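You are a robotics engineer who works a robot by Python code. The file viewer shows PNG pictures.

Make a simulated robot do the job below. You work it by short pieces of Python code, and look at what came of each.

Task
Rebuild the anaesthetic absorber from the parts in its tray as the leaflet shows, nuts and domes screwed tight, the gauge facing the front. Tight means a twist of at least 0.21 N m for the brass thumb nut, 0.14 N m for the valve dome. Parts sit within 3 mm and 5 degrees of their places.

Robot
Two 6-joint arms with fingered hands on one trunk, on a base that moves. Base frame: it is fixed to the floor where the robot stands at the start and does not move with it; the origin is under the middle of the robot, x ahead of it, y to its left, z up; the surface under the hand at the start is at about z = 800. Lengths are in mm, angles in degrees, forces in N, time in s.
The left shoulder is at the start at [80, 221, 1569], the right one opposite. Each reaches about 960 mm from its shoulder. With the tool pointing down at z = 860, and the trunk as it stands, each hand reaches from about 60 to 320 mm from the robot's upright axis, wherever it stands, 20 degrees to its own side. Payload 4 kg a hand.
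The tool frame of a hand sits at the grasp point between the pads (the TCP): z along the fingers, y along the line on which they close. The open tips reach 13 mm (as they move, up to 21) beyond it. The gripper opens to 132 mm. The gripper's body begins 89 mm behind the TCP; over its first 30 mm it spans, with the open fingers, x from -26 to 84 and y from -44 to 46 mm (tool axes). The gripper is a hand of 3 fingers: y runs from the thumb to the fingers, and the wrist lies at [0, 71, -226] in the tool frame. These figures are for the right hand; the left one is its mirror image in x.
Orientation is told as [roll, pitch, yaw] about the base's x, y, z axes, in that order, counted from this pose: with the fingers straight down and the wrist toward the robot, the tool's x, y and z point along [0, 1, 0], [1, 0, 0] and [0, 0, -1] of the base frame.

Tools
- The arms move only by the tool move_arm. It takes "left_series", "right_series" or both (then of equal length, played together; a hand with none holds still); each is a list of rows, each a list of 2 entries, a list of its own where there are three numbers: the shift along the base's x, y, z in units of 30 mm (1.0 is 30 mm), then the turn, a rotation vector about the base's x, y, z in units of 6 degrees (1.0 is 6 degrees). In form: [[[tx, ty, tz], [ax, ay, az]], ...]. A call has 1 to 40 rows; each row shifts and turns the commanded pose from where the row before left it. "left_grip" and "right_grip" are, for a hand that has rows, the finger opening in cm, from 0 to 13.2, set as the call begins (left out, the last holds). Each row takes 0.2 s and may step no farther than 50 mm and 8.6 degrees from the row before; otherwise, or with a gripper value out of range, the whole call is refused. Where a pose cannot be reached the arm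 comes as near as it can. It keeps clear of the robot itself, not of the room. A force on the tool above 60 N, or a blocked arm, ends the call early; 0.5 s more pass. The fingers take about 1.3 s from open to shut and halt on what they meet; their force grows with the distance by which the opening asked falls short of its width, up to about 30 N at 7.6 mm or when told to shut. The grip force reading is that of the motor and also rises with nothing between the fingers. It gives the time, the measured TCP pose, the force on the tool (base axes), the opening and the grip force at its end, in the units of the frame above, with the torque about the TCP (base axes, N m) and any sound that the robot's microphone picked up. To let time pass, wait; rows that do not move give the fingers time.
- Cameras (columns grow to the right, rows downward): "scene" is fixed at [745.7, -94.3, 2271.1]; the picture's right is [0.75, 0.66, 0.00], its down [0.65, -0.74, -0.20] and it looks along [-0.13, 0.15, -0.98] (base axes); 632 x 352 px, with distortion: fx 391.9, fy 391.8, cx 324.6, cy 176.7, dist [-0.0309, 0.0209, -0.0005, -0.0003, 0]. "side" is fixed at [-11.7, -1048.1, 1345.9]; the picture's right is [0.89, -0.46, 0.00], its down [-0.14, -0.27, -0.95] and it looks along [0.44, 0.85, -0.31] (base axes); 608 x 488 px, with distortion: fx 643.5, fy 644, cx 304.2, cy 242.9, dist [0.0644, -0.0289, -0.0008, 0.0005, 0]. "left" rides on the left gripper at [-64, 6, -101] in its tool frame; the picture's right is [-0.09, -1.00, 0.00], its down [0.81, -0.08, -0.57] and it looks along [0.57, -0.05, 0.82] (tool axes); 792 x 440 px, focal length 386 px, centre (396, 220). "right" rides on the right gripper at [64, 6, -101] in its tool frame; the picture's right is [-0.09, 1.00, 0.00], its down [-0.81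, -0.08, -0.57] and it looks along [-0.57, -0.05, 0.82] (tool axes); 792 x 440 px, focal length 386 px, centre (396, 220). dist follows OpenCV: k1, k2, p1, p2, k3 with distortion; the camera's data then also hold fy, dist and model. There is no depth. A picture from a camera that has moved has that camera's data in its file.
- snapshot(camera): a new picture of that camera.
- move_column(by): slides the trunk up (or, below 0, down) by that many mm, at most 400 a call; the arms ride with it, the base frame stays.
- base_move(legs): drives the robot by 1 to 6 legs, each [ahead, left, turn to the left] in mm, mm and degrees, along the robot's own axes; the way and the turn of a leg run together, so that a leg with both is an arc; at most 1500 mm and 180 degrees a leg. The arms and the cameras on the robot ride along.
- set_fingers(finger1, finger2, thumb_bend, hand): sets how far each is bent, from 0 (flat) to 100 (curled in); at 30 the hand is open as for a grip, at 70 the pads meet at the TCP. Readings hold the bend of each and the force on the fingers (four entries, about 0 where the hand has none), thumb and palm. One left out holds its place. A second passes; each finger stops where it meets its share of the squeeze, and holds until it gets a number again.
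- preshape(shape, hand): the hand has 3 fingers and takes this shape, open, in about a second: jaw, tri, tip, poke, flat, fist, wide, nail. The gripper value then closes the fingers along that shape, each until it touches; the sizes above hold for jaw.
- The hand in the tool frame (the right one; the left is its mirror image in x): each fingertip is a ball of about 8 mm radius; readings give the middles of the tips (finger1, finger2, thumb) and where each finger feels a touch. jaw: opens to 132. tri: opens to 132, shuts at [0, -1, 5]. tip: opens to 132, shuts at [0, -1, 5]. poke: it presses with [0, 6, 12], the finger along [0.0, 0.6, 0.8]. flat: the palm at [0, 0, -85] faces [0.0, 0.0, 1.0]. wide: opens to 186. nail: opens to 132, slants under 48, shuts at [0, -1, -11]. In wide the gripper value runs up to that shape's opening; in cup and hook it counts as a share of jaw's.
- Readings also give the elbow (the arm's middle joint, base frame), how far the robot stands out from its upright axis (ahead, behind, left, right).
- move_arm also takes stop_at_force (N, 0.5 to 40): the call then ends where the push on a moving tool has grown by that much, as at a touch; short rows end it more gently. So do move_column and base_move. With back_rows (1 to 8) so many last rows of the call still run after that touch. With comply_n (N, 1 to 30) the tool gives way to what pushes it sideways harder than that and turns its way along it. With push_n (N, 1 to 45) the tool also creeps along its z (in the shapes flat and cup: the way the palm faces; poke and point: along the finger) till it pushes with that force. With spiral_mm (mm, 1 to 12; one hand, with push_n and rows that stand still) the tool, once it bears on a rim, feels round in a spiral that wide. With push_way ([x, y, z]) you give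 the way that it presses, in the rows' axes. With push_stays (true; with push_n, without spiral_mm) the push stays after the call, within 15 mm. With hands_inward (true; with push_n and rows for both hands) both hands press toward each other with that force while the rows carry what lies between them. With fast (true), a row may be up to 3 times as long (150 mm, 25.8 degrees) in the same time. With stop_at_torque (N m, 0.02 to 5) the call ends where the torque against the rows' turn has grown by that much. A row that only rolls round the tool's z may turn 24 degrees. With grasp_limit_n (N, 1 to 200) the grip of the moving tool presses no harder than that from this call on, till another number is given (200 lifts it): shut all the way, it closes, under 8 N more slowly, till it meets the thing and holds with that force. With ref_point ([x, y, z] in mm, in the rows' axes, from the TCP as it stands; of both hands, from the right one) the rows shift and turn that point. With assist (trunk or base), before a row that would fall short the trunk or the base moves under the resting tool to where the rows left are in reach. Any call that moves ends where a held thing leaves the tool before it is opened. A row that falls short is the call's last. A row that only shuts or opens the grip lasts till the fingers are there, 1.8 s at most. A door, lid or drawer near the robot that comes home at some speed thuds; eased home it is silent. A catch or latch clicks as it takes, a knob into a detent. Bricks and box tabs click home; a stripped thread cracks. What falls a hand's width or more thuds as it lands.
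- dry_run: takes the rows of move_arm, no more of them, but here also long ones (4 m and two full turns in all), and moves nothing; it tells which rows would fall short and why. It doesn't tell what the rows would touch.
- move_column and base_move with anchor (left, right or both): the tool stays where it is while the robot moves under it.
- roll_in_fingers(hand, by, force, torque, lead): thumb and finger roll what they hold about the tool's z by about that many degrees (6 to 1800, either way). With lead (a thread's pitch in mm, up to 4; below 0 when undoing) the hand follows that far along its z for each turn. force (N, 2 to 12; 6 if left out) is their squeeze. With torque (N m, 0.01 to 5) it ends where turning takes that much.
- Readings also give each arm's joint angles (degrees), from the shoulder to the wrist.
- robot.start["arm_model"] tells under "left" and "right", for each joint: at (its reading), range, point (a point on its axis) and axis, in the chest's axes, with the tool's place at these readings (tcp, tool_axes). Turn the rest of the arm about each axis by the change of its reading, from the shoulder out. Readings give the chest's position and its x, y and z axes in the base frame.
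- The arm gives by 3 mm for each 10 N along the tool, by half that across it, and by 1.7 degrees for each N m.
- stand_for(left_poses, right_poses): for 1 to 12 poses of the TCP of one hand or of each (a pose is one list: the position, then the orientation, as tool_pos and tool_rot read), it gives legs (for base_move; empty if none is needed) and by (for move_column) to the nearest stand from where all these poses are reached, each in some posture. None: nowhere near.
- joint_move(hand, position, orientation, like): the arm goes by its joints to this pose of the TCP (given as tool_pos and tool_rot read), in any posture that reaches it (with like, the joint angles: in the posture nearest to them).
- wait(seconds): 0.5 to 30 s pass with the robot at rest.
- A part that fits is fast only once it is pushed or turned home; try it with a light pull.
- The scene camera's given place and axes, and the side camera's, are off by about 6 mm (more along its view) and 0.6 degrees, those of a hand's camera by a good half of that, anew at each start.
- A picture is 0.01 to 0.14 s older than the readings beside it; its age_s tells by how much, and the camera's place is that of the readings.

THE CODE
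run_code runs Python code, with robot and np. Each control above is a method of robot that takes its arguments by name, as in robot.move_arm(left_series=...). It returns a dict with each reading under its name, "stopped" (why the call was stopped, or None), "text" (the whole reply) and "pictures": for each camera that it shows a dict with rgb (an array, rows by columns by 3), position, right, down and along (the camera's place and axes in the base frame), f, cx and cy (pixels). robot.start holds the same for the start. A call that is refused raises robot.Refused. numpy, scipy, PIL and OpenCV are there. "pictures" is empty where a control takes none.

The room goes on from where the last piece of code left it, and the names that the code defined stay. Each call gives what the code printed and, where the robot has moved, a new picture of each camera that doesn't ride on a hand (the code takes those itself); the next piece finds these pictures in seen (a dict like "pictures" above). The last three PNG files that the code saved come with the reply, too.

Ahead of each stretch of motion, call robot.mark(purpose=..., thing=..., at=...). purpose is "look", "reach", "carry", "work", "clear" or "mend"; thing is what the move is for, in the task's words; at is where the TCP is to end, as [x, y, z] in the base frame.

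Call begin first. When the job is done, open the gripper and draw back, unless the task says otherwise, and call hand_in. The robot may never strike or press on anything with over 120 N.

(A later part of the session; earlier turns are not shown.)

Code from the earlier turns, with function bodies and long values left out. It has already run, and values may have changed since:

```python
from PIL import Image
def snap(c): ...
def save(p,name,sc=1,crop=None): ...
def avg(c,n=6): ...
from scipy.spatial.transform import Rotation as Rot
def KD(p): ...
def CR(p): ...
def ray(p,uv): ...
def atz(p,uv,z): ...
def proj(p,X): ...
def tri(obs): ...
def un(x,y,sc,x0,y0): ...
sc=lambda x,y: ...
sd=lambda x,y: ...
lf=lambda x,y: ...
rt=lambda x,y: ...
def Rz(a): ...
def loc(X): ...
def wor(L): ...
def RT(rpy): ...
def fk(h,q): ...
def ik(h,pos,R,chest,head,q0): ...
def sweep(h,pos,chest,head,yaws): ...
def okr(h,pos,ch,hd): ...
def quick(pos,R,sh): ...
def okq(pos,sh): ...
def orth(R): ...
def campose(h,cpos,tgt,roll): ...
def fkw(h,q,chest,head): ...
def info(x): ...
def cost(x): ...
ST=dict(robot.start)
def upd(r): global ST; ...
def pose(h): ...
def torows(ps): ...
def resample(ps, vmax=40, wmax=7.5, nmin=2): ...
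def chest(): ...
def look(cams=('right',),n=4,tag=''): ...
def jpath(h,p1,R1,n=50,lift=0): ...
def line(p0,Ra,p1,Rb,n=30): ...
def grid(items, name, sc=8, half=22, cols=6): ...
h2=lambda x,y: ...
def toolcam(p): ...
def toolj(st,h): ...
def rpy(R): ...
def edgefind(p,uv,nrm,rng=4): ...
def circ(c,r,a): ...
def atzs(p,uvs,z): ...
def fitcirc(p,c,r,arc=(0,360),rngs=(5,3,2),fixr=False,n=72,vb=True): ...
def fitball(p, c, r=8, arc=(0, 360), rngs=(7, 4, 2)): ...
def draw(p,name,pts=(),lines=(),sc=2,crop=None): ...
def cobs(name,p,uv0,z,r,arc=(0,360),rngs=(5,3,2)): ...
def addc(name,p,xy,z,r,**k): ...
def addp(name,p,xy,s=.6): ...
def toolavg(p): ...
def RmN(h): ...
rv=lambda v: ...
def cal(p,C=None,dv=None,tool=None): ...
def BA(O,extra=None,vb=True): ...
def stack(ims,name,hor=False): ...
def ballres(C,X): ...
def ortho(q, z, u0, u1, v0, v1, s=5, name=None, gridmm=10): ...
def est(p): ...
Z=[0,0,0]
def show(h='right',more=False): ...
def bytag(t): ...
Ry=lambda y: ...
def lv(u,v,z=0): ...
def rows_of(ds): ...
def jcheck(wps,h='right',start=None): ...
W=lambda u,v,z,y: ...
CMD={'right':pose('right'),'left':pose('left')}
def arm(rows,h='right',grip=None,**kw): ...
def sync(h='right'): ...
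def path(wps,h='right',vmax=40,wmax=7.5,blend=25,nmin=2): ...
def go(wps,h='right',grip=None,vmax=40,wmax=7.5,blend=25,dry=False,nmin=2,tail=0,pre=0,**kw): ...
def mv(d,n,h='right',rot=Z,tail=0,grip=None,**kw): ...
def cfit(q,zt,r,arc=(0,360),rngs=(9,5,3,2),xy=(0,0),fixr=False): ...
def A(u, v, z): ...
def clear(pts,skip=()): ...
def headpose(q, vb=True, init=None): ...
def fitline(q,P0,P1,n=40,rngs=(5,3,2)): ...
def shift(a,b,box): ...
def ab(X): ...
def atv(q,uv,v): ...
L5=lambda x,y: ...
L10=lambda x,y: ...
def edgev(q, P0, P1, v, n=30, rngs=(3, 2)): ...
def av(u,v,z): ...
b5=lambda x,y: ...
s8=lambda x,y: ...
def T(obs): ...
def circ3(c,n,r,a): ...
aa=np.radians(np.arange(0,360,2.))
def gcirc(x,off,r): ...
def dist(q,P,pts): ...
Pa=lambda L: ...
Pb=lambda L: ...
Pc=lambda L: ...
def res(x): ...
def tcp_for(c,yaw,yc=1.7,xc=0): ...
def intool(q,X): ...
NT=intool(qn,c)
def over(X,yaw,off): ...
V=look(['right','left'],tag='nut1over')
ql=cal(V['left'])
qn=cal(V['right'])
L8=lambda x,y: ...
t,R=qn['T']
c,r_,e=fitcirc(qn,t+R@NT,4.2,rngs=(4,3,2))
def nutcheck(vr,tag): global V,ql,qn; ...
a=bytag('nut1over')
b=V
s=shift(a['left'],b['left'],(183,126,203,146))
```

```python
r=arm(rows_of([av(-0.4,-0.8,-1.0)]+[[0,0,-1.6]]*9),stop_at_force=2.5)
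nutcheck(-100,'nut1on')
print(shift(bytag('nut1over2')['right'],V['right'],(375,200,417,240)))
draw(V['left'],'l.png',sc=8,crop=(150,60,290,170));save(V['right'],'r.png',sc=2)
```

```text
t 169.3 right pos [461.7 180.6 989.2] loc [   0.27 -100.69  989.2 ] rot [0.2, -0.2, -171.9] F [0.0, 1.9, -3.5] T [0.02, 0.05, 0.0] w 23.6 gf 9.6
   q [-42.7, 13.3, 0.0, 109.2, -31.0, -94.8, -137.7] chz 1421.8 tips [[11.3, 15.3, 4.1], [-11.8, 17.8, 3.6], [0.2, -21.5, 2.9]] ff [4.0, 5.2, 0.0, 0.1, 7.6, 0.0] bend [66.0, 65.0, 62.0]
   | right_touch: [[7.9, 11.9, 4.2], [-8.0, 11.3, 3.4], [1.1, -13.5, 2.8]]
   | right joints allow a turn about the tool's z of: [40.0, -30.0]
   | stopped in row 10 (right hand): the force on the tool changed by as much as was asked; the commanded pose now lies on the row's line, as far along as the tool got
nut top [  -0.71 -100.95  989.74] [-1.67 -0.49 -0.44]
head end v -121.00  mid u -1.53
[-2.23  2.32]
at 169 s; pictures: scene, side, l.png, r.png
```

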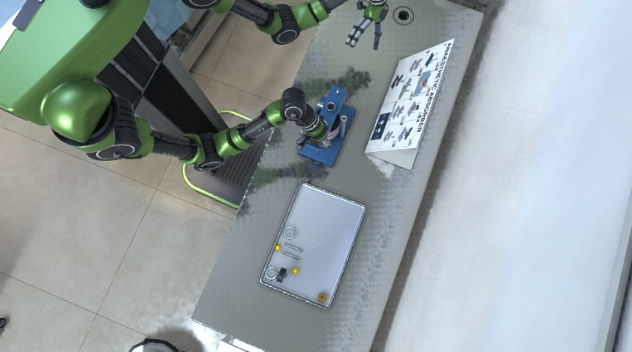

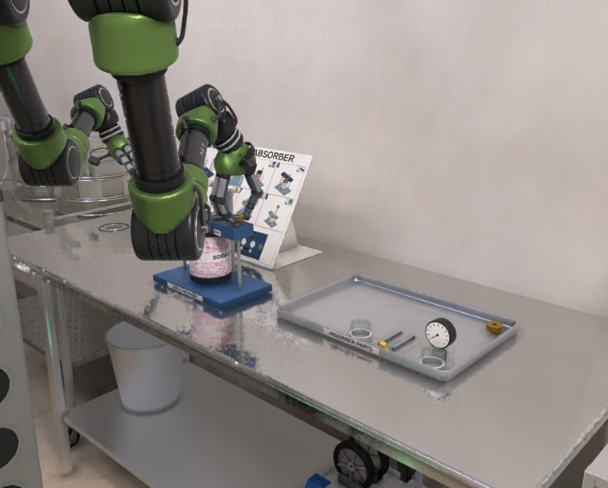

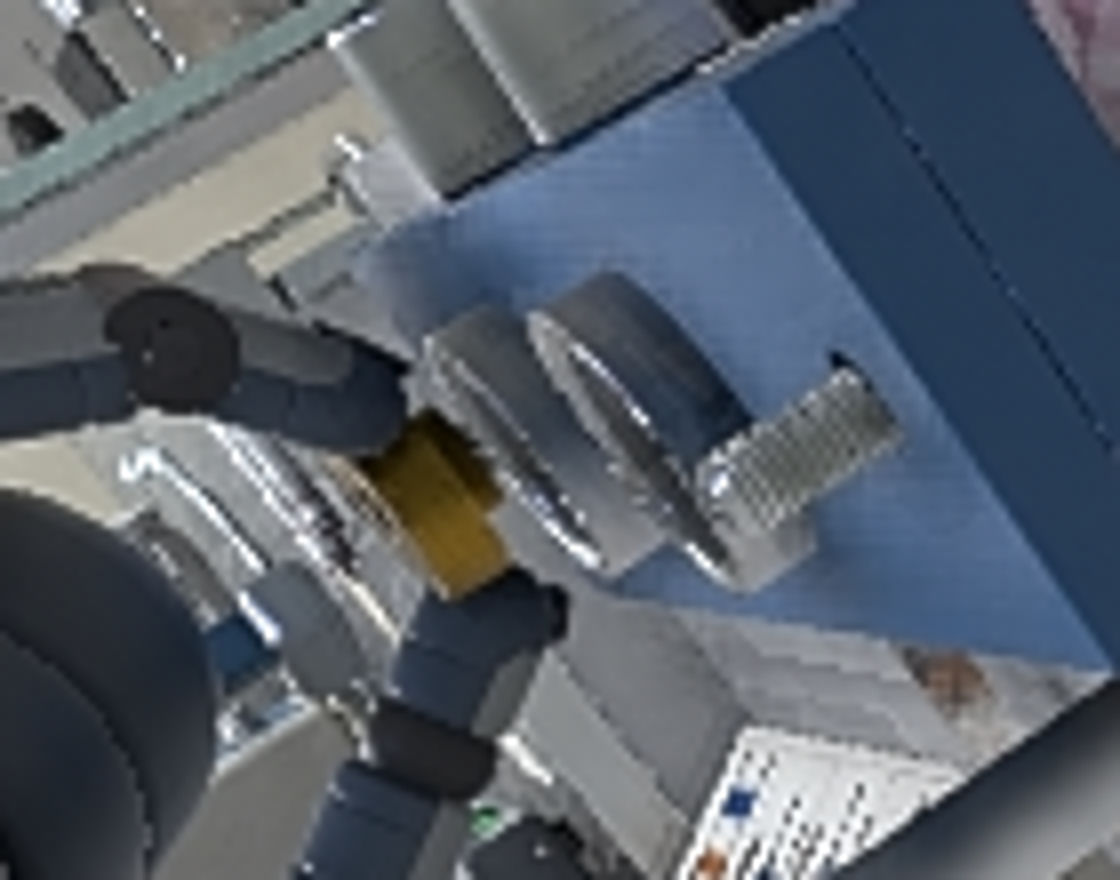

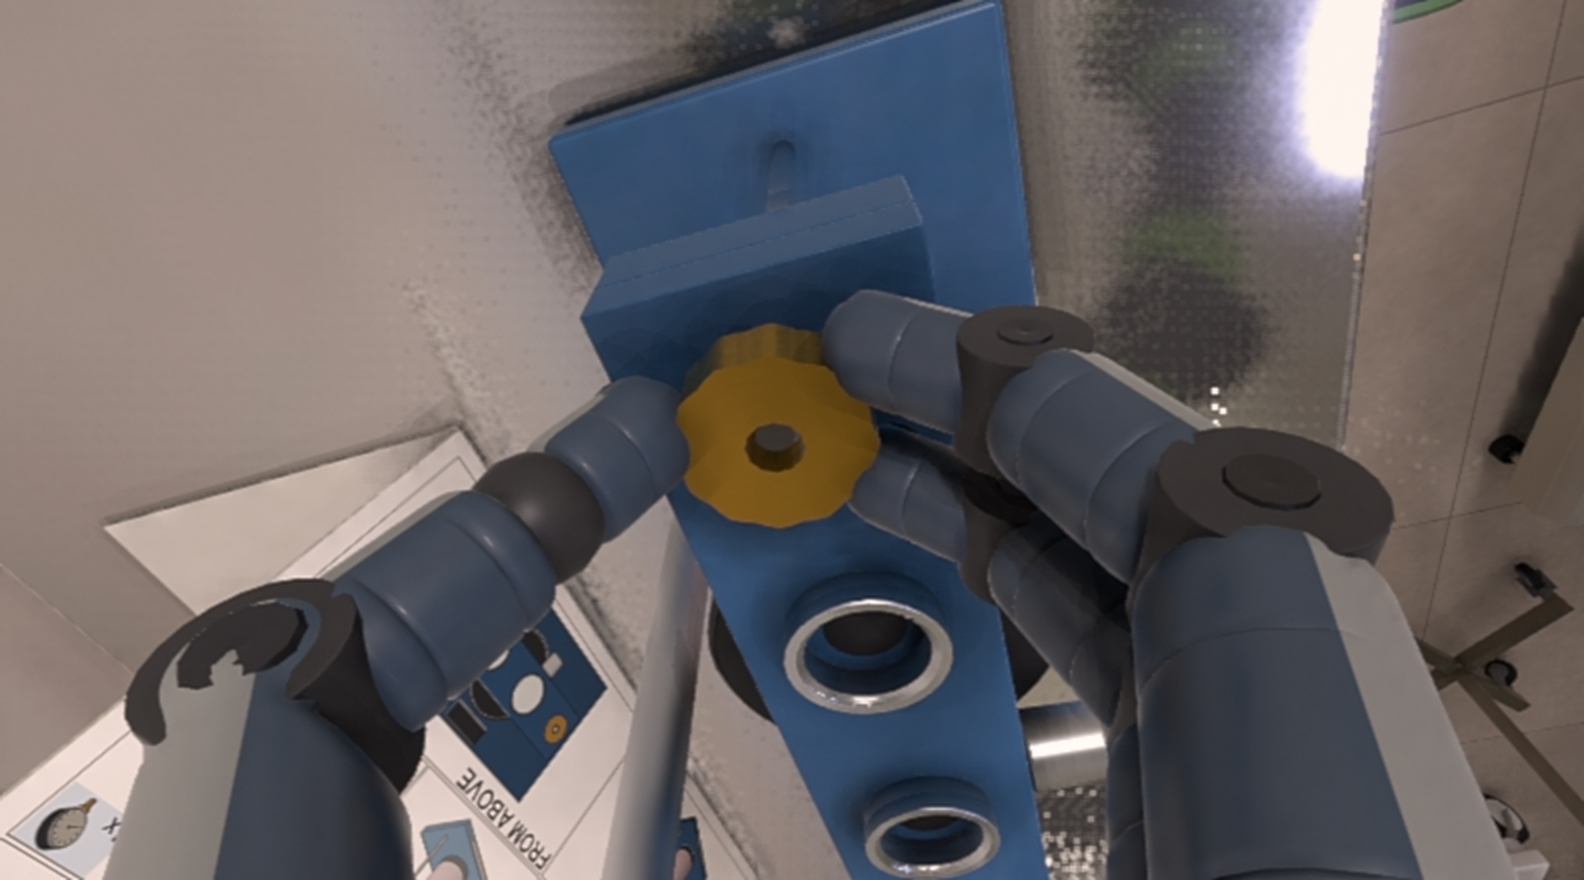

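```python
robot.mark(purpose='work',thing='brass thumb nut',at=A(0,-100,986).round().tolist())
r=upd(robot.roll_in_fingers(hand='right',by=360,force=6,torque=0.30,lead=0.9));show();print(r['text'][:1500])
a=V;nutcheck(-100,'nut1r1')
s=shift(a['left'],V['left'],(199,116,212,132));print(s,atv(ql,np.array([205,124])+s,-100)-atv(ql,np.array([205,124]),-100))
draw(V['left'],'l.png',sc=8,crop=(150,60,290,170));save(V['right'],'r.png',sc=2)
```

```text
t 234.3 right pos [461.  180.3 987.5] loc [  -0.49 -100.75  987.5 ] rot [0.4, -0.7, 168.6] F [0.4, 0.8, -0.3] T [-0.02, 0.0, 0.0] w 32.9 gf 0.0
   q [-43.8, 16.4, 0.0, 104.5, -38.9, -104.1, -122.3] chz 1420.0 tips [[12.1, 24.9, 5.1], [-11.6, 24.6, 5.3], [0.5, -25.9, 3.6]] ff [0.1, 0.1, 0.1, 0.1, 0.0, 0.0] bend [60.0, 60.0, 60.0]
   | right_mean force: [-0.25, -0.05, 0.02]
   | fingers rolled: 230.0
   | strokes: 9
t: 234.3
left_tool_pos: [354.2, 562.6, 997.3]
left_tool_rot: [32.1, -42.5, -115.4]
left_wrist_force: [-0.3, 0.7, -0.1]
left_mean force: [0.25, -0.16, -0.27]
left_wrist_torque: [0.01, 0.03, 0.02]
left_grip_width: 131.8
left_grasp_force: 0.0
left_shape: jaw
left_bend: [30.0, 30.0, 30.0]
left_finger forces: [0.0, 0.0, 0.0, 0.0, 0.0, 0.1]
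left_fingertips: [[-11.2, 73.7, 5.3], [11.3, 73.7, 4.8], [0.0, -75.1, 3.5]]
left_joint angles: [45.1, 25.1, 0.0, 86.5, 25.2, -107.1, -148.8]
left_elbow: [125.6, 386.8, 1099.9]
right_tool_pos: [461.0, 180.3, 987.5]
right_tool_rot: [0.4, -0.7, 168.6]
right_wrist_force: [0.4, 0.8, -0.3]
right_mean force: [-0.25, -0.05, 0.02]
right_wrist_torque: [-0.02, 0.0, 0.0]
right_grip_width: 32.9
right_grasp_force: 0.0
right_shape: tip
right_bend: [60.0, 60.0, 60.0]
right_finger forces: [0.1, 0.1, 0.1, 0.1, 0.0, 0.0]
right_fingertips: [[12.1, 24.9, 5.1], [-11.6, 24.6, 5.3], [0.5, -25.9, 3.6]]
right_joint angles: [-43.8, 16.4, 0.0, 104.5, -38.9, -104.1, -122.3]
right_elbow: [245.6, -84.8, 1073.1]
trunk travel left (down, up): [-674.0, 166.0]
robot x, y, heading: [35.7, -23.2, 18.4]
stands out: [539.0, 290.0, 658.0, 320.0]
chest position: [36.7, -20.6, 1420.0]
chest axes: [[0.95, 0.3122, -0.0022], [-0.3122, 0.95, -0.0017], [0.0016, 0.0023, 1.0]]
fingers rolled: 230.0
strokes: 9
nut top [  -0.31 -100.06  989.45] [-2.17  0.12 -0.45]
head end v -120.18  mid u -2.44
[0.46 0.04] [ 0.29  0.   -0.37]
at 234 s; pictures: scene, side, l.png, r.png
```

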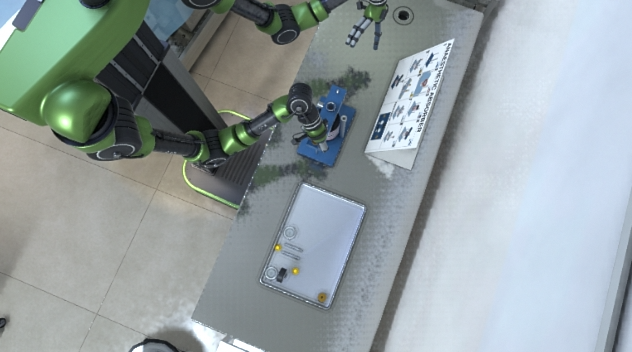

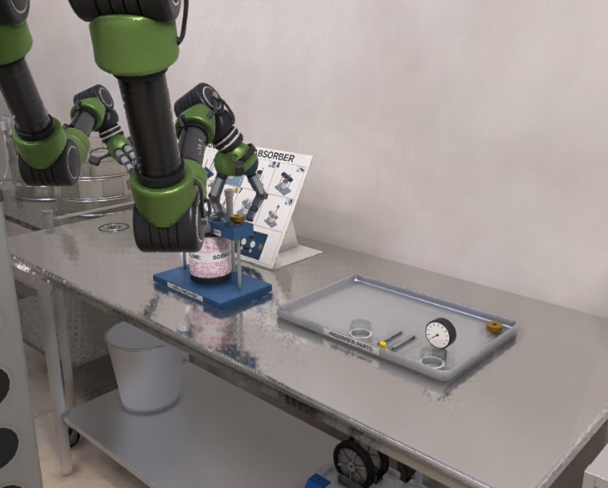

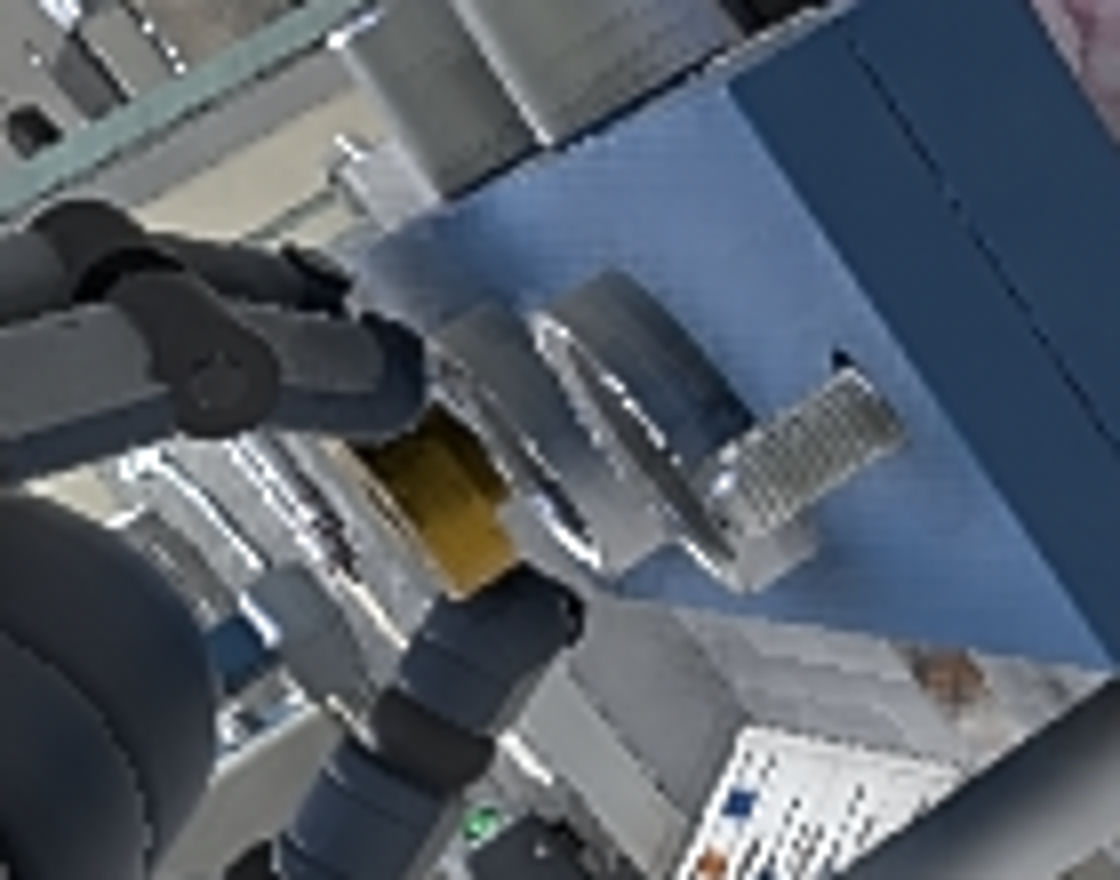

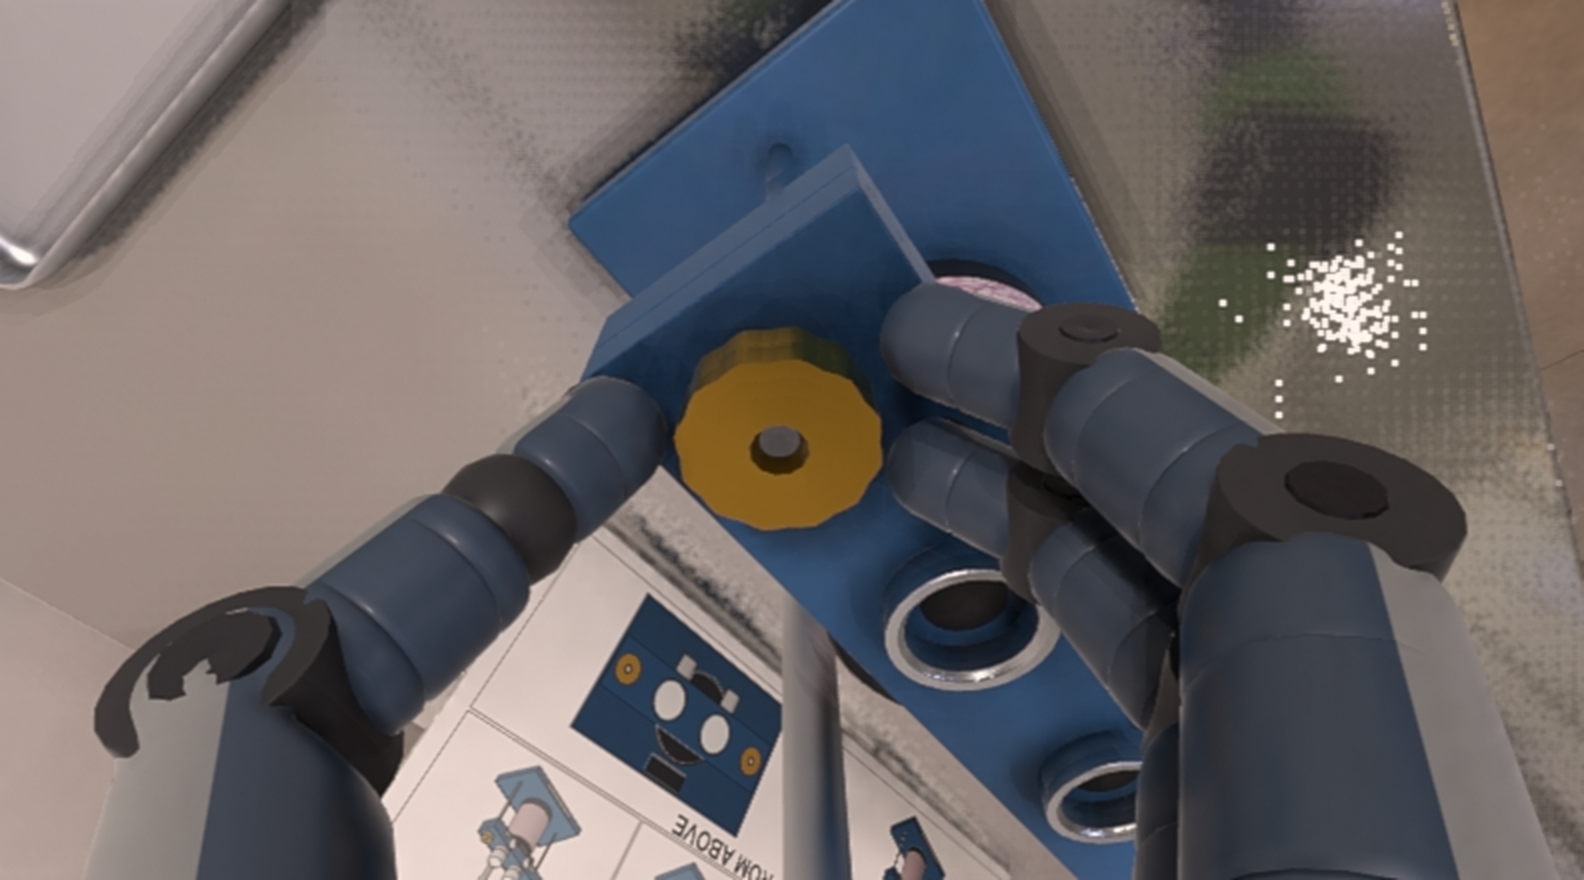

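```python
def yawrange(X,ch,hd,q0,y0,step=6,h='right'):
    out=[]
    q1,e=ik(h,X,Ry(y0),ch,hd,np.array(q0,float))
    for k in range(3): q1,e=ik(h,X,Ry(y0),ch,hd,q1)
    if e>.5: return None
    for s in (-1,1):
        q=q1.copy();y=y0
        while abs(y-y0)<360:
            qq,e=ik(h,X,Ry(y+s*step),ch,hd,q)
            if e>.5 or abs(qq-q).max()>35: break
            q=qq;y+=s*step
        out.append(y)
    return out
ch,hd=chest();q0=ST['right_joint angles']
for dz in (0,80,160):
    print(dz,[yawrange(A(0,v,z),ch+[0,0,dz],hd,q0,190) for v,z in [(-100,987),(-38,995),(38,995),(100,987)]],yawrange(A(62,0,1070),ch+[0,0,dz],hd,q0,198))
```

```text
0 [[148, 226], [154, 226], [148, 232], [136, 238]] [150, 228]
80 [[136, 226], [136, 232], [130, 238], [130, 238]] [138, 228]
160 [[112, 226], [106, 232], [112, 238], [166, 244]] [102, 228]
at 234 s; pictures: none, as the robot has not moved
```

```python
sh=fkw('right',np.array(q0),ch,hd)[2];print([loc(x).round() for x in sh])
for du,dv in [(0,0),(-50,0),(-100,0),(-150,0),(0,-100),(-50,-100),(0,-200),(0,-250)]:
  for dz in (100,160):
    c2=ch+lv(du,dv,dz)
    print(du,dv,dz,[yawrange(A(0,v,z),c2,hd,q0,170,step=10) for v,z in [(-100,987),(-38,995),(38,995),(100,987)]],yawrange(A(62,0,1070),c2,hd,q0,198,step=10))
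```

```text
[array([-394., -378., 1524.]), array([-394., -378., 1420.]), array([-370., -356., 1313.]), array([-289., -280., 1072.]), array([-207., -202., 1096.]), array([ -63.,  -65., 1216.]), array([ -24.,  -87., 1162.])]
0 0 100 [[130, 220], [130, 230], [120, 230], [140, 240]] [138, 228]
0 0 160 [[110, 220], [110, 230], [120, 230], [170, 240]] [108, 228]
-50 0 100 [[120, 220], [120, 220], [120, 230], [160, 240]] [108, 228]
-50 0 160 [[90, 220], [90, 230], [150, 230], None] [128, 228]
-100 0 100 [[100, 220], [100, 220], [150, 230], None] [138, 218]
-100 0 160 [[100, 220], [130, 220], [170, 230], None] [158, 218]
-150 0 100 [[110, 210], [140, 220], None, None] [178, 218]
-150 0 160 [[140, 220], [160, 220], None, None] [198, 218]
0 -100 100 [[130, 230], [100, 240], [160, 240], None] [148, 238]
0 -100 160 [[-110, 230], [140, 240], None, None] [158, 238]
-50 -100 100 [[80, 230], [140, 230], None, None] [168, 228]
-50 -100 160 [[130, 230], [160, 230], None, None] [188, 228]
0 -200 100 [[140, 240], None, None, None] None
0 -200 160 [[170, 240], None, None, None] None
0 -250 100 [None, None, None, None] None
0 -250 160 [None, None, None, None] None
at 234 s; pictures: none, as the robot has not moved
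```

```python
print(yawrange(A(0,-100,987),ch,hd,q0,190,step=2))
def yawof(R): return np.degrees(np.arctan2(R[1,1],R[0,1]))%360
def rollrows(dyaw,step=23.5):
    n=int(np.ceil(abs(dyaw)/step));zt=CMD['right'][1][:,2]
    return [[Z,(-zt*dyaw/n/6).tolist()]]*n
def quiet(rows,grip=None,**kw):
    import io,contextlib
    with contextlib.redirect_stdout(io.StringIO()): r=arm(rows,'right',grip,**kw)
    p,R=pose('right');print('t %.1f'%ST['t'],ab(p).round(1),'yaw %.1f'%yawof(R),np.round(ST['right_tool_rot'][:2],1),'F',ST['right_wrist_force'],'T',ST['right_wrist_torque'],'w',ST['right_grip_width'],'gf',ST['right_grasp_force'],r['stopped'] or '',[l for l in r['text'].split('\n') if 'sound' in l or 'heard' in l or 'short' in l])
    return r
def windback(X,yaw,op,first=False):
    p,R=CMD['right'];d=yaw-yawof(R);rows=[] if first else [[Z,Z]]
    e=np.array(X)-p;tilt=np.degrees(np.arccos(min(1,-R[2,2])))
    if np.linalg.norm(e)>1.0 or tilt>.6:
        rows+=rollrows(d-7);R1=Rz(d-7)@R;w=np.degrees(Rot.from_matrix(Ry(yaw)@R1.T).as_rotvec());rows.append([(e/30).tolist(),(w/6).tolist()])
    else: rows+=rollrows(d)
    return quiet(rows,op)
def stroke(yaw,gl=8,tq=0.12,step=23.5):
    d=yaw-yawof(CMD['right'][1]);return quiet([[Z,Z]]+rollrows(d,step),0,grasp_limit_n=gl,stop_at_torque=tq)
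XR=A(-0.7,-100.9,987.0);sync()
r=windback(XR,221,3.4,first=True)
r=stroke(152)
if not r['stopped']:
    r=windback(XR,221,3.4);r=stroke(152)
V=look(['right','left'],tag='nut1r2');save(V['right'],'r.png',sc=2);draw(V['left'],'l.png',sc=8,crop=(150,60,290,170))
```

```text
[148, 226]
t 235.5 [  0.5 -99.2 987.4] yaw 221.0 [-0.6 -0.1] F [-0.1, 0.2, -0.2] T [-0.02, -0.01, -0.01] w 33.9 gf 0.0  []
t 237.5 [   0.8 -101.3  987. ] yaw 152.0 [-0.4 -0.4] F [1.5, -4.0, -0.1] T [-0.01, -0.04, 0.05] w 22.0 gf 7.5  []
t 240.2 [  0.8 -99.5 987.2] yaw 220.8 [-0.7 -0.1] F [0.1, -0.7, 0.0] T [0.02, 0.01, -0.04] w 33.6 gf 0.0  []
t 242.4 [   0.1 -101.6  988.6] yaw 152.0 [-0.4 -0.3] F [3.6, -3.3, 0.4] T [0.0, -0.03, 0.03] w 21.4 gf 8.5  []
at 242 s; pictures: scene, side, r.png, l.png
```

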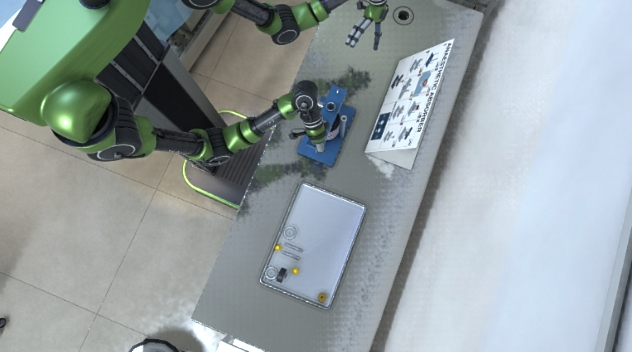

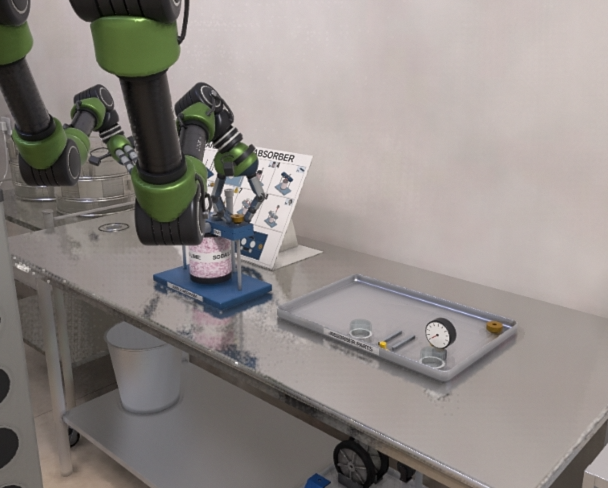

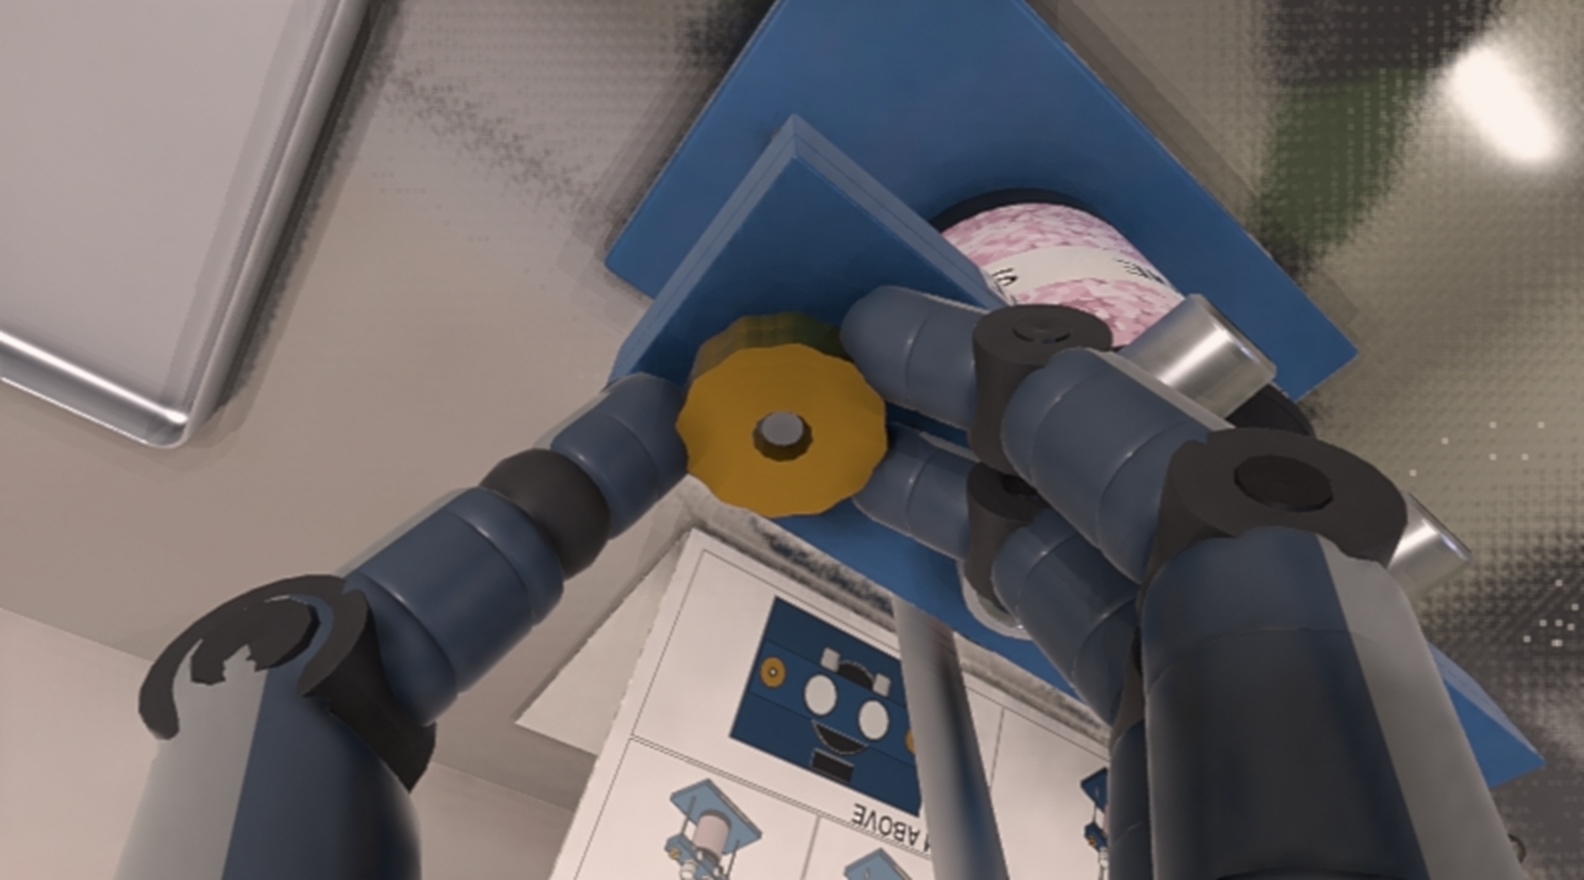

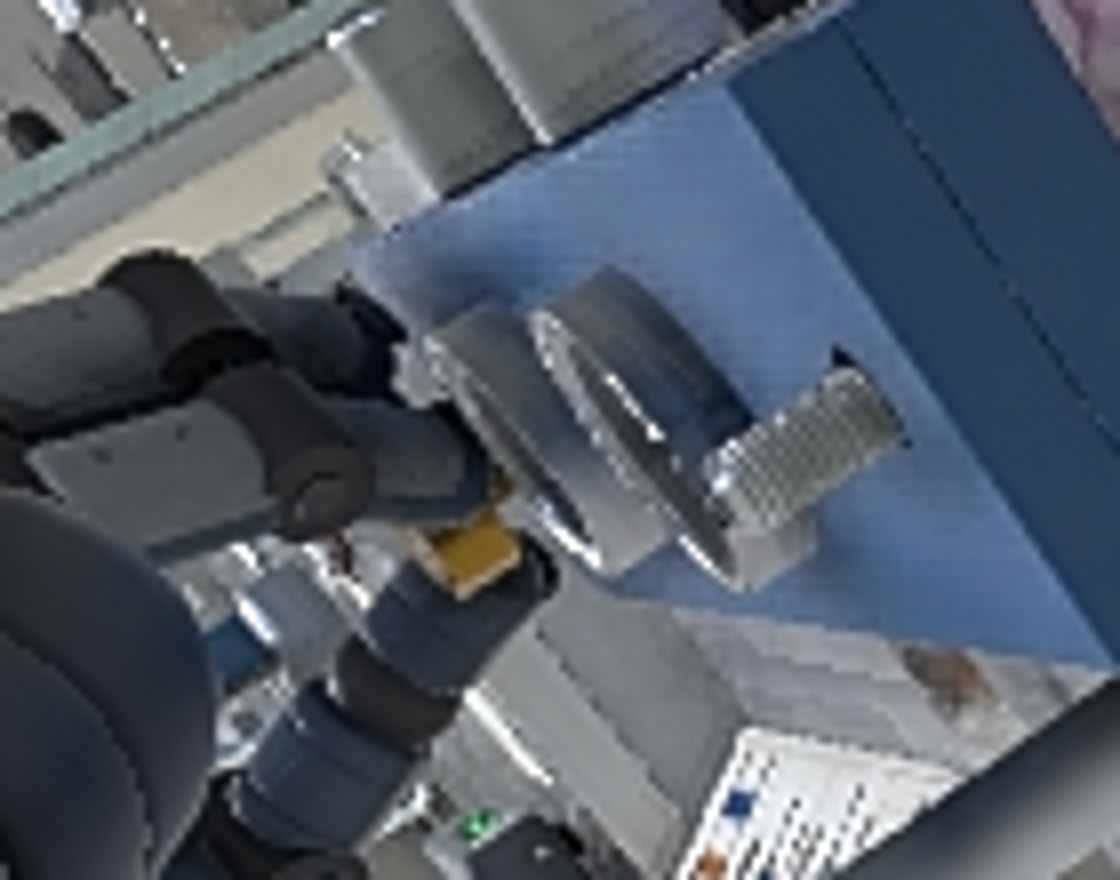

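```python
def nutdepth(p,guess=None,vb=True):
    q=cal(p);t,R=q['T']
    c,r_,e=fitcirc(q,t+R@[-1,0.3,0],14.7,rngs=(7,4,3),arc=(0,360),vb=False)
    c,r_,e=fitcirc(q,c,4.25,rngs=(3,2,1.5),vb=False)
    o,d=q['position'],None
    uvh=proj(q,c)[0]
    c0=atz(q,uvh+[0,-4],987.5)
    c2,r2,e2=fitcirc(q,c0,3.1,rngs=(2.5,1.5,1),vb=False)
    o,d=ray(q,uvh);s=((c2-o)[:2]@d[:2])/(d[:2]@d[:2]);X=o+d*s
    if vb: print('nut top z %.2f'%X[2],'rod',ab(c2).round(1),'r %.2f %.2f'%(r_,r2))
    return X[2],e,e2
ims=[]
for tg in ('nut1on','nut1r1','nut1r2'):
    p=bytag(tg)['right'];z,e,e2=nutdepth(p);ims.append(draw(p,None,pts=[e,e2],sc=12,crop=(365,198,412,242)))
im=Image.new('RGB',(sum(i.width for i in ims),ims[0].height));x=0
for i in ims: im.paste(i,(x,0));x+=i.width
im.save('a.png')
```

```text
nut top z 989.40 rod [  -0.9 -100.6  987.5] r 4.35 3.18
nut top z 989.96 rod [  -0.5 -100.4  987.5] r 4.39 2.96
nut top z 989.63 rod [  -0.8 -100.8  987.5] r 4.38 3.01
at 242 s; pictures: a.png
```

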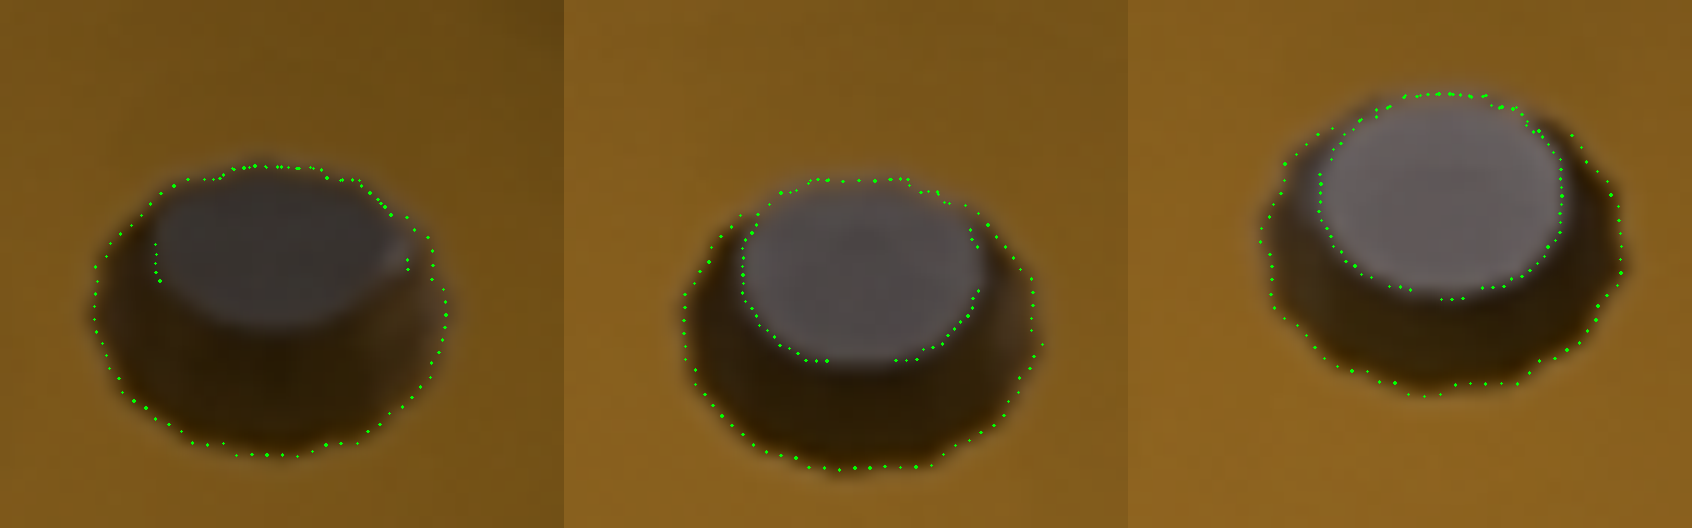

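```python
def windback(X,yaw,op,first=False):
    p,R=CMD['right'];d=yaw-yawof(R);rows=[] if first else [[Z,Z]]
    e=np.array(X)-p;tilt=np.degrees(np.arccos(min(1,-R[2,2])))
    if np.linalg.norm(e)>1.6 or tilt>.9:
        rows+=rollrows(d-6,24);R1=Rz(d-6)@R;w=np.degrees(Rot.from_matrix(Ry(yaw)@R1.T).as_rotvec());rows.append([(e/30).tolist(),(w/6).tolist()])
    else: rows+=rollrows(d,24)
    return quiet(rows,op)
def rundown(X,y1,y0,op,n,gl=8,tq=0.11,wmin=15):
    for i in range(n):
        r=windback(X,y1,op)
        if r['stopped']: return r
        r=stroke(y0,gl,tq,24)
        if r['stopped'] or np.linalg.norm(ST['right_wrist_force'])>10 or ST['right_grip_width']<wmin: return r
    return r
XR=A(-0.5,-100.8,987.0)
r=rundown(XR,222.5,151.5,3.3,7)
V=look(['right'],tag='nut1r3');z,e,e2=nutdepth(V['right']);save(V['right'],'r.png',sc=2)
```

```text
t 245.2 [   1.6 -100.2  987.2] yaw 222.5 [-0.7  0.1] F [-0.5, 0.4, -0.1] T [0.04, 0.01, -0.03] w 31.2 gf 0.1  []
t 247.3 [   1.1 -101.7  986.5] yaw 151.6 [-0.4 -0.4] F [2.2, -3.6, 0.3] T [-0.04, -0.01, 0.02] w 22.4 gf 8.0  []
t 249.9 [  0.1 -98.8 987.9] yaw 222.5 [-0.5 -0.1] F [-0.3, 0.0, -0.7] T [-0.02, 0.0, 0.02] w 32.8 gf 0.1  []
t 251.8 [   1.4 -100.8  987.6] yaw 151.4 [-0.2 -0.4] F [3.2, -2.4, -1.6] T [-0.04, -0.03, 0.05] w 20.3 gf 8.1  []
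t 253.8 [  1.8 -99.1 987.4] yaw 222.5 [-0.4 -0.1] F [-0.7, -0.3, 0.3] T [0.0, 0.02, -0.01] w 31.8 gf 0.0  []
t 256.0 [  1.1 -99.7 987.3] yaw 151.3 [-0.1 -0.4] F [2.6, -3.9, 0.1] T [0.0, -0.01, 0.0] w 21.6 gf 8.2  []
t 258.5 [  -1.  -100.9  987.5] yaw 222.6 [-0.2  0.6] F [0.1, 0.0, -0.4] T [0.01, 0.02, -0.02] w 32.4 gf 0.1  []
t 260.4 [ -1.4 -99.8 985.9] yaw 151.4 [-0.4 -0.3] F [-2.5, 0.3, -0.1] T [0.03, -0.01, 0.05] w 22.6 gf 5.6  []
t 262.4 [  -0.6 -101.7  987.1] yaw 222.4 [0.  0.4] F [0.6, 0.3, -0.7] T [0.0, -0.01, -0.01] w 32.4 gf 0.1  []
t 264.8 [  -0.9 -101.4  986.7] yaw 151.6 [-0.6 -0.1] F [0.0, -2.6, 0.6] T [-0.03, 0.01, 0.03] w 21.5 gf 7.9  []
t 267.8 [  -1.2 -100.9  989.1] yaw 222.6 [-0.5  0.4] F [-0.1, -0.1, -0.9] T [-0.01, 0.0, -0.06] w 32.4 gf 0.0  []
t 269.7 [  -1.9 -102.   986.8] yaw 151.4 [-0.5 -0.3] F [2.1, 3.3, 0.4] T [0.04, -0.03, 0.03] w 22.6 gf 7.1  []
t 272.2 [  -1.3 -102.   987.3] yaw 222.6 [-0.4  0.3] F [-0.5, 0.0, 0.4] T [0.0, 0.03, 0.02] w 33.1 gf 0.1  []
t 274.0 [  -3.3 -101.3  986.3] yaw 151.9 [-0.3 -0.3] F [-2.0, -0.3, 0.4] T [0.02, 0.03, 0.05] w 22.0 gf 8.0  []
nut top z 988.85 rod [  -2.1 -101.2  987.5] r 3.95 3.04
at 274 s; pictures: scene, side, r.png
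```

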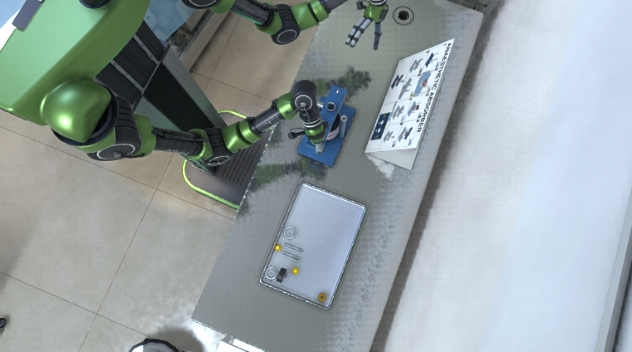

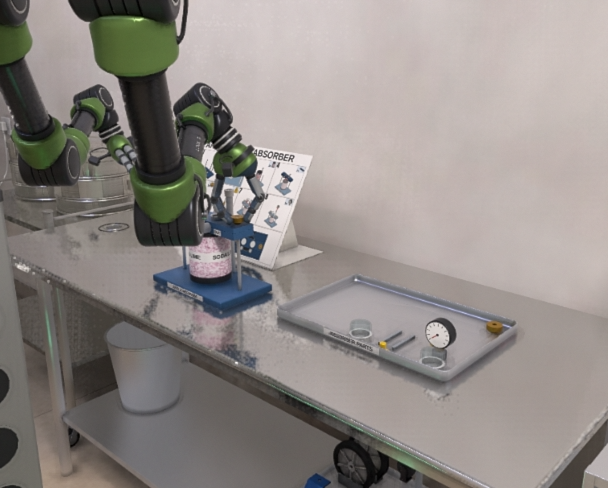

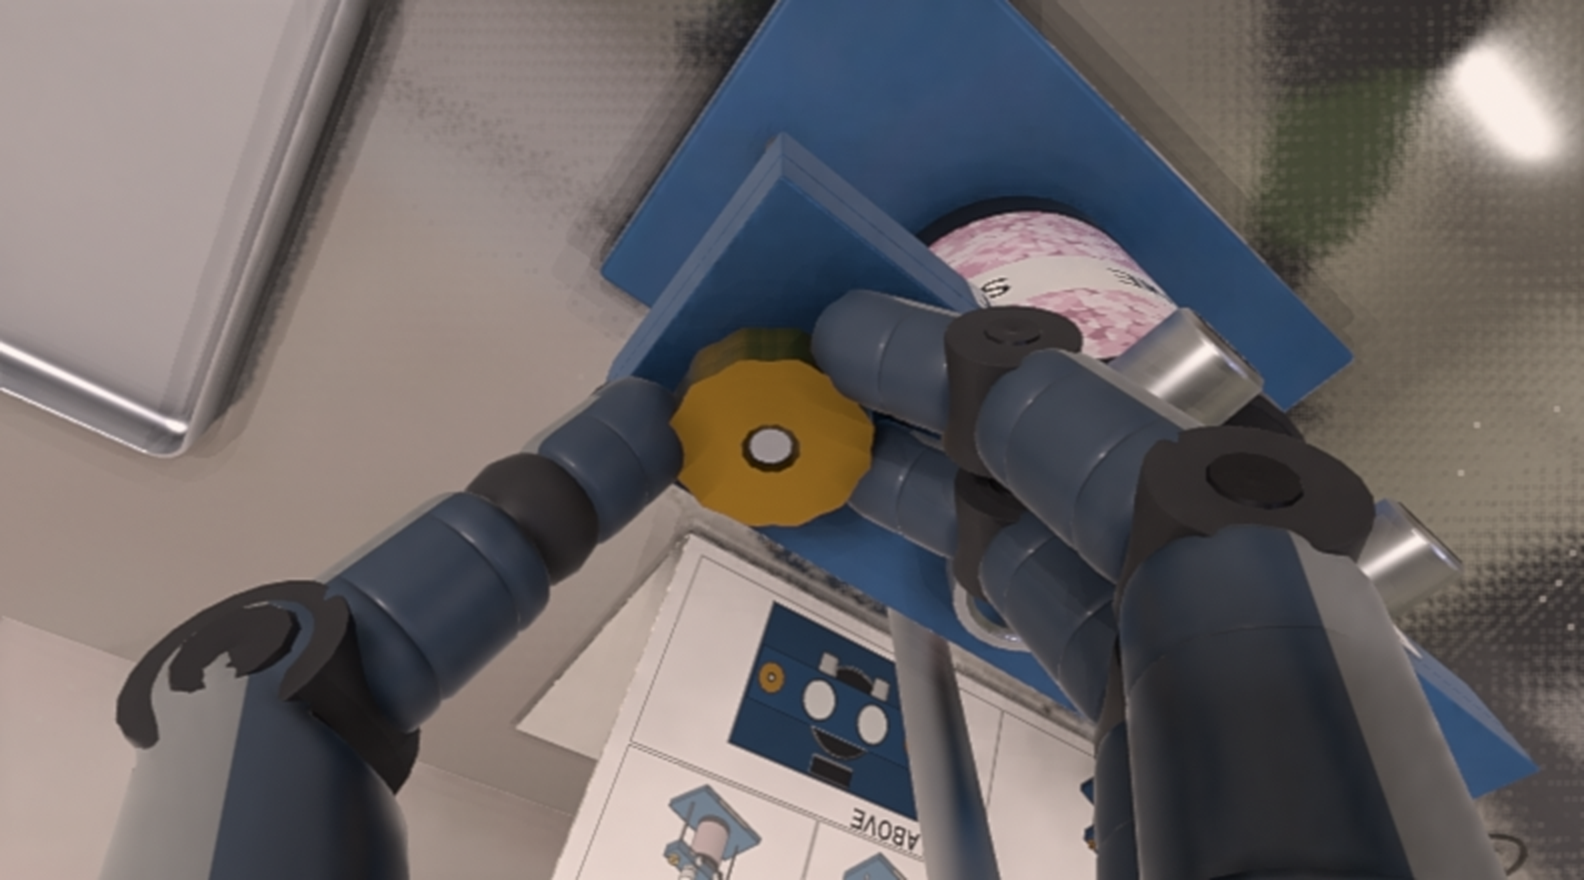

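```python
r=rundown(XR,222.5,151.5,3.3,6)
V=look(['right'],tag='nut1r4');z,e,e2=nutdepth(V['right']);save(V['right'],'r.png',sc=2)
```

```text
t 276.2 [  -0.3 -101.9  986.6] yaw 222.2 [0.1 0.6] F [1.0, 0.5, -0.3] T [0.01, 0.01, 0.01] w 30.7 gf 0.1  []
t 277.8 [  -0.6 -101.7  987.5] yaw 151.4 [-0.5  0.3] F [-2.5, -2.5, 0.5] T [0.01, 0.01, 0.04] w 20.5 gf 7.7  []
t 280.2 [  -0.4 -102.2  988.1] yaw 222.5 [0.3 0.7] F [-0.3, 0.7, 0.3] T [-0.01, 0.0, 0.01] w 32.2 gf 0.0  []
t 282.2 [  -0.6 -101.7  987. ] yaw 151.7 [-0.8  0.6] F [0.1, -1.6, 0.0] T [0.01, 0.03, 0.06] w 21.8 gf 7.3  []
t 284.5 [   1.2 -101.   987.4] yaw 222.5 [0.  0.6] F [0.6, 0.5, -0.1] T [0.01, 0.02, -0.04] w 32.2 gf 0.0  []
t 286.6 [   0.  -101.7  987.8] yaw 151.6 [-0.5  0.4] F [-0.7, -2.9, 0.3] T [-0.01, -0.01, 0.03] w 21.6 gf 7.8  []
t 288.7 [  0.4 -99.2 988.1] yaw 222.5 [0.5 0.7] F [0.0, -0.7, -0.2] T [0.01, 0.01, 0.0] w 31.6 gf 0.0  []
t 290.7 [  -1.  -102.3  987.9] yaw 151.2 [-0.7  0.6] F [2.8, -0.8, -0.1] T [-0.02, 0.0, 0.04] w 22.6 gf 7.7  []
t 293.0 [  -0.1 -100.9  987. ] yaw 222.6 [0.4 0.7] F [0.0, -0.9, -0.1] T [0.0, -0.01, 0.0] w 31.3 gf 0.1  []
t 295.0 [  -0.5 -101.9  986.2] yaw 151.2 [-0.4  0.7] F [-3.5, 0.4, 0.2] T [0.03, 0.01, -0.02] w 21.4 gf 8.3  []
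t 297.1 [   0.9 -101.5  988.9] yaw 222.5 [0.3 0.6] F [0.1, -0.8, -0.9] T [-0.01, 0.0, -0.01] w 33.6 gf 0.1  []
t 299.1 [   0.1 -102.5  987.6] yaw 151.7 [-0.6  0.6] F [-0.2, 0.2, 0.6] T [0.02, 0.06, 0.03] w 23.3 gf 7.8  []
nut top z 988.99 rod [  -2.2 -101.6  987.5] r 4.26 3.43
at 299 s; pictures: scene, side, r.png
```

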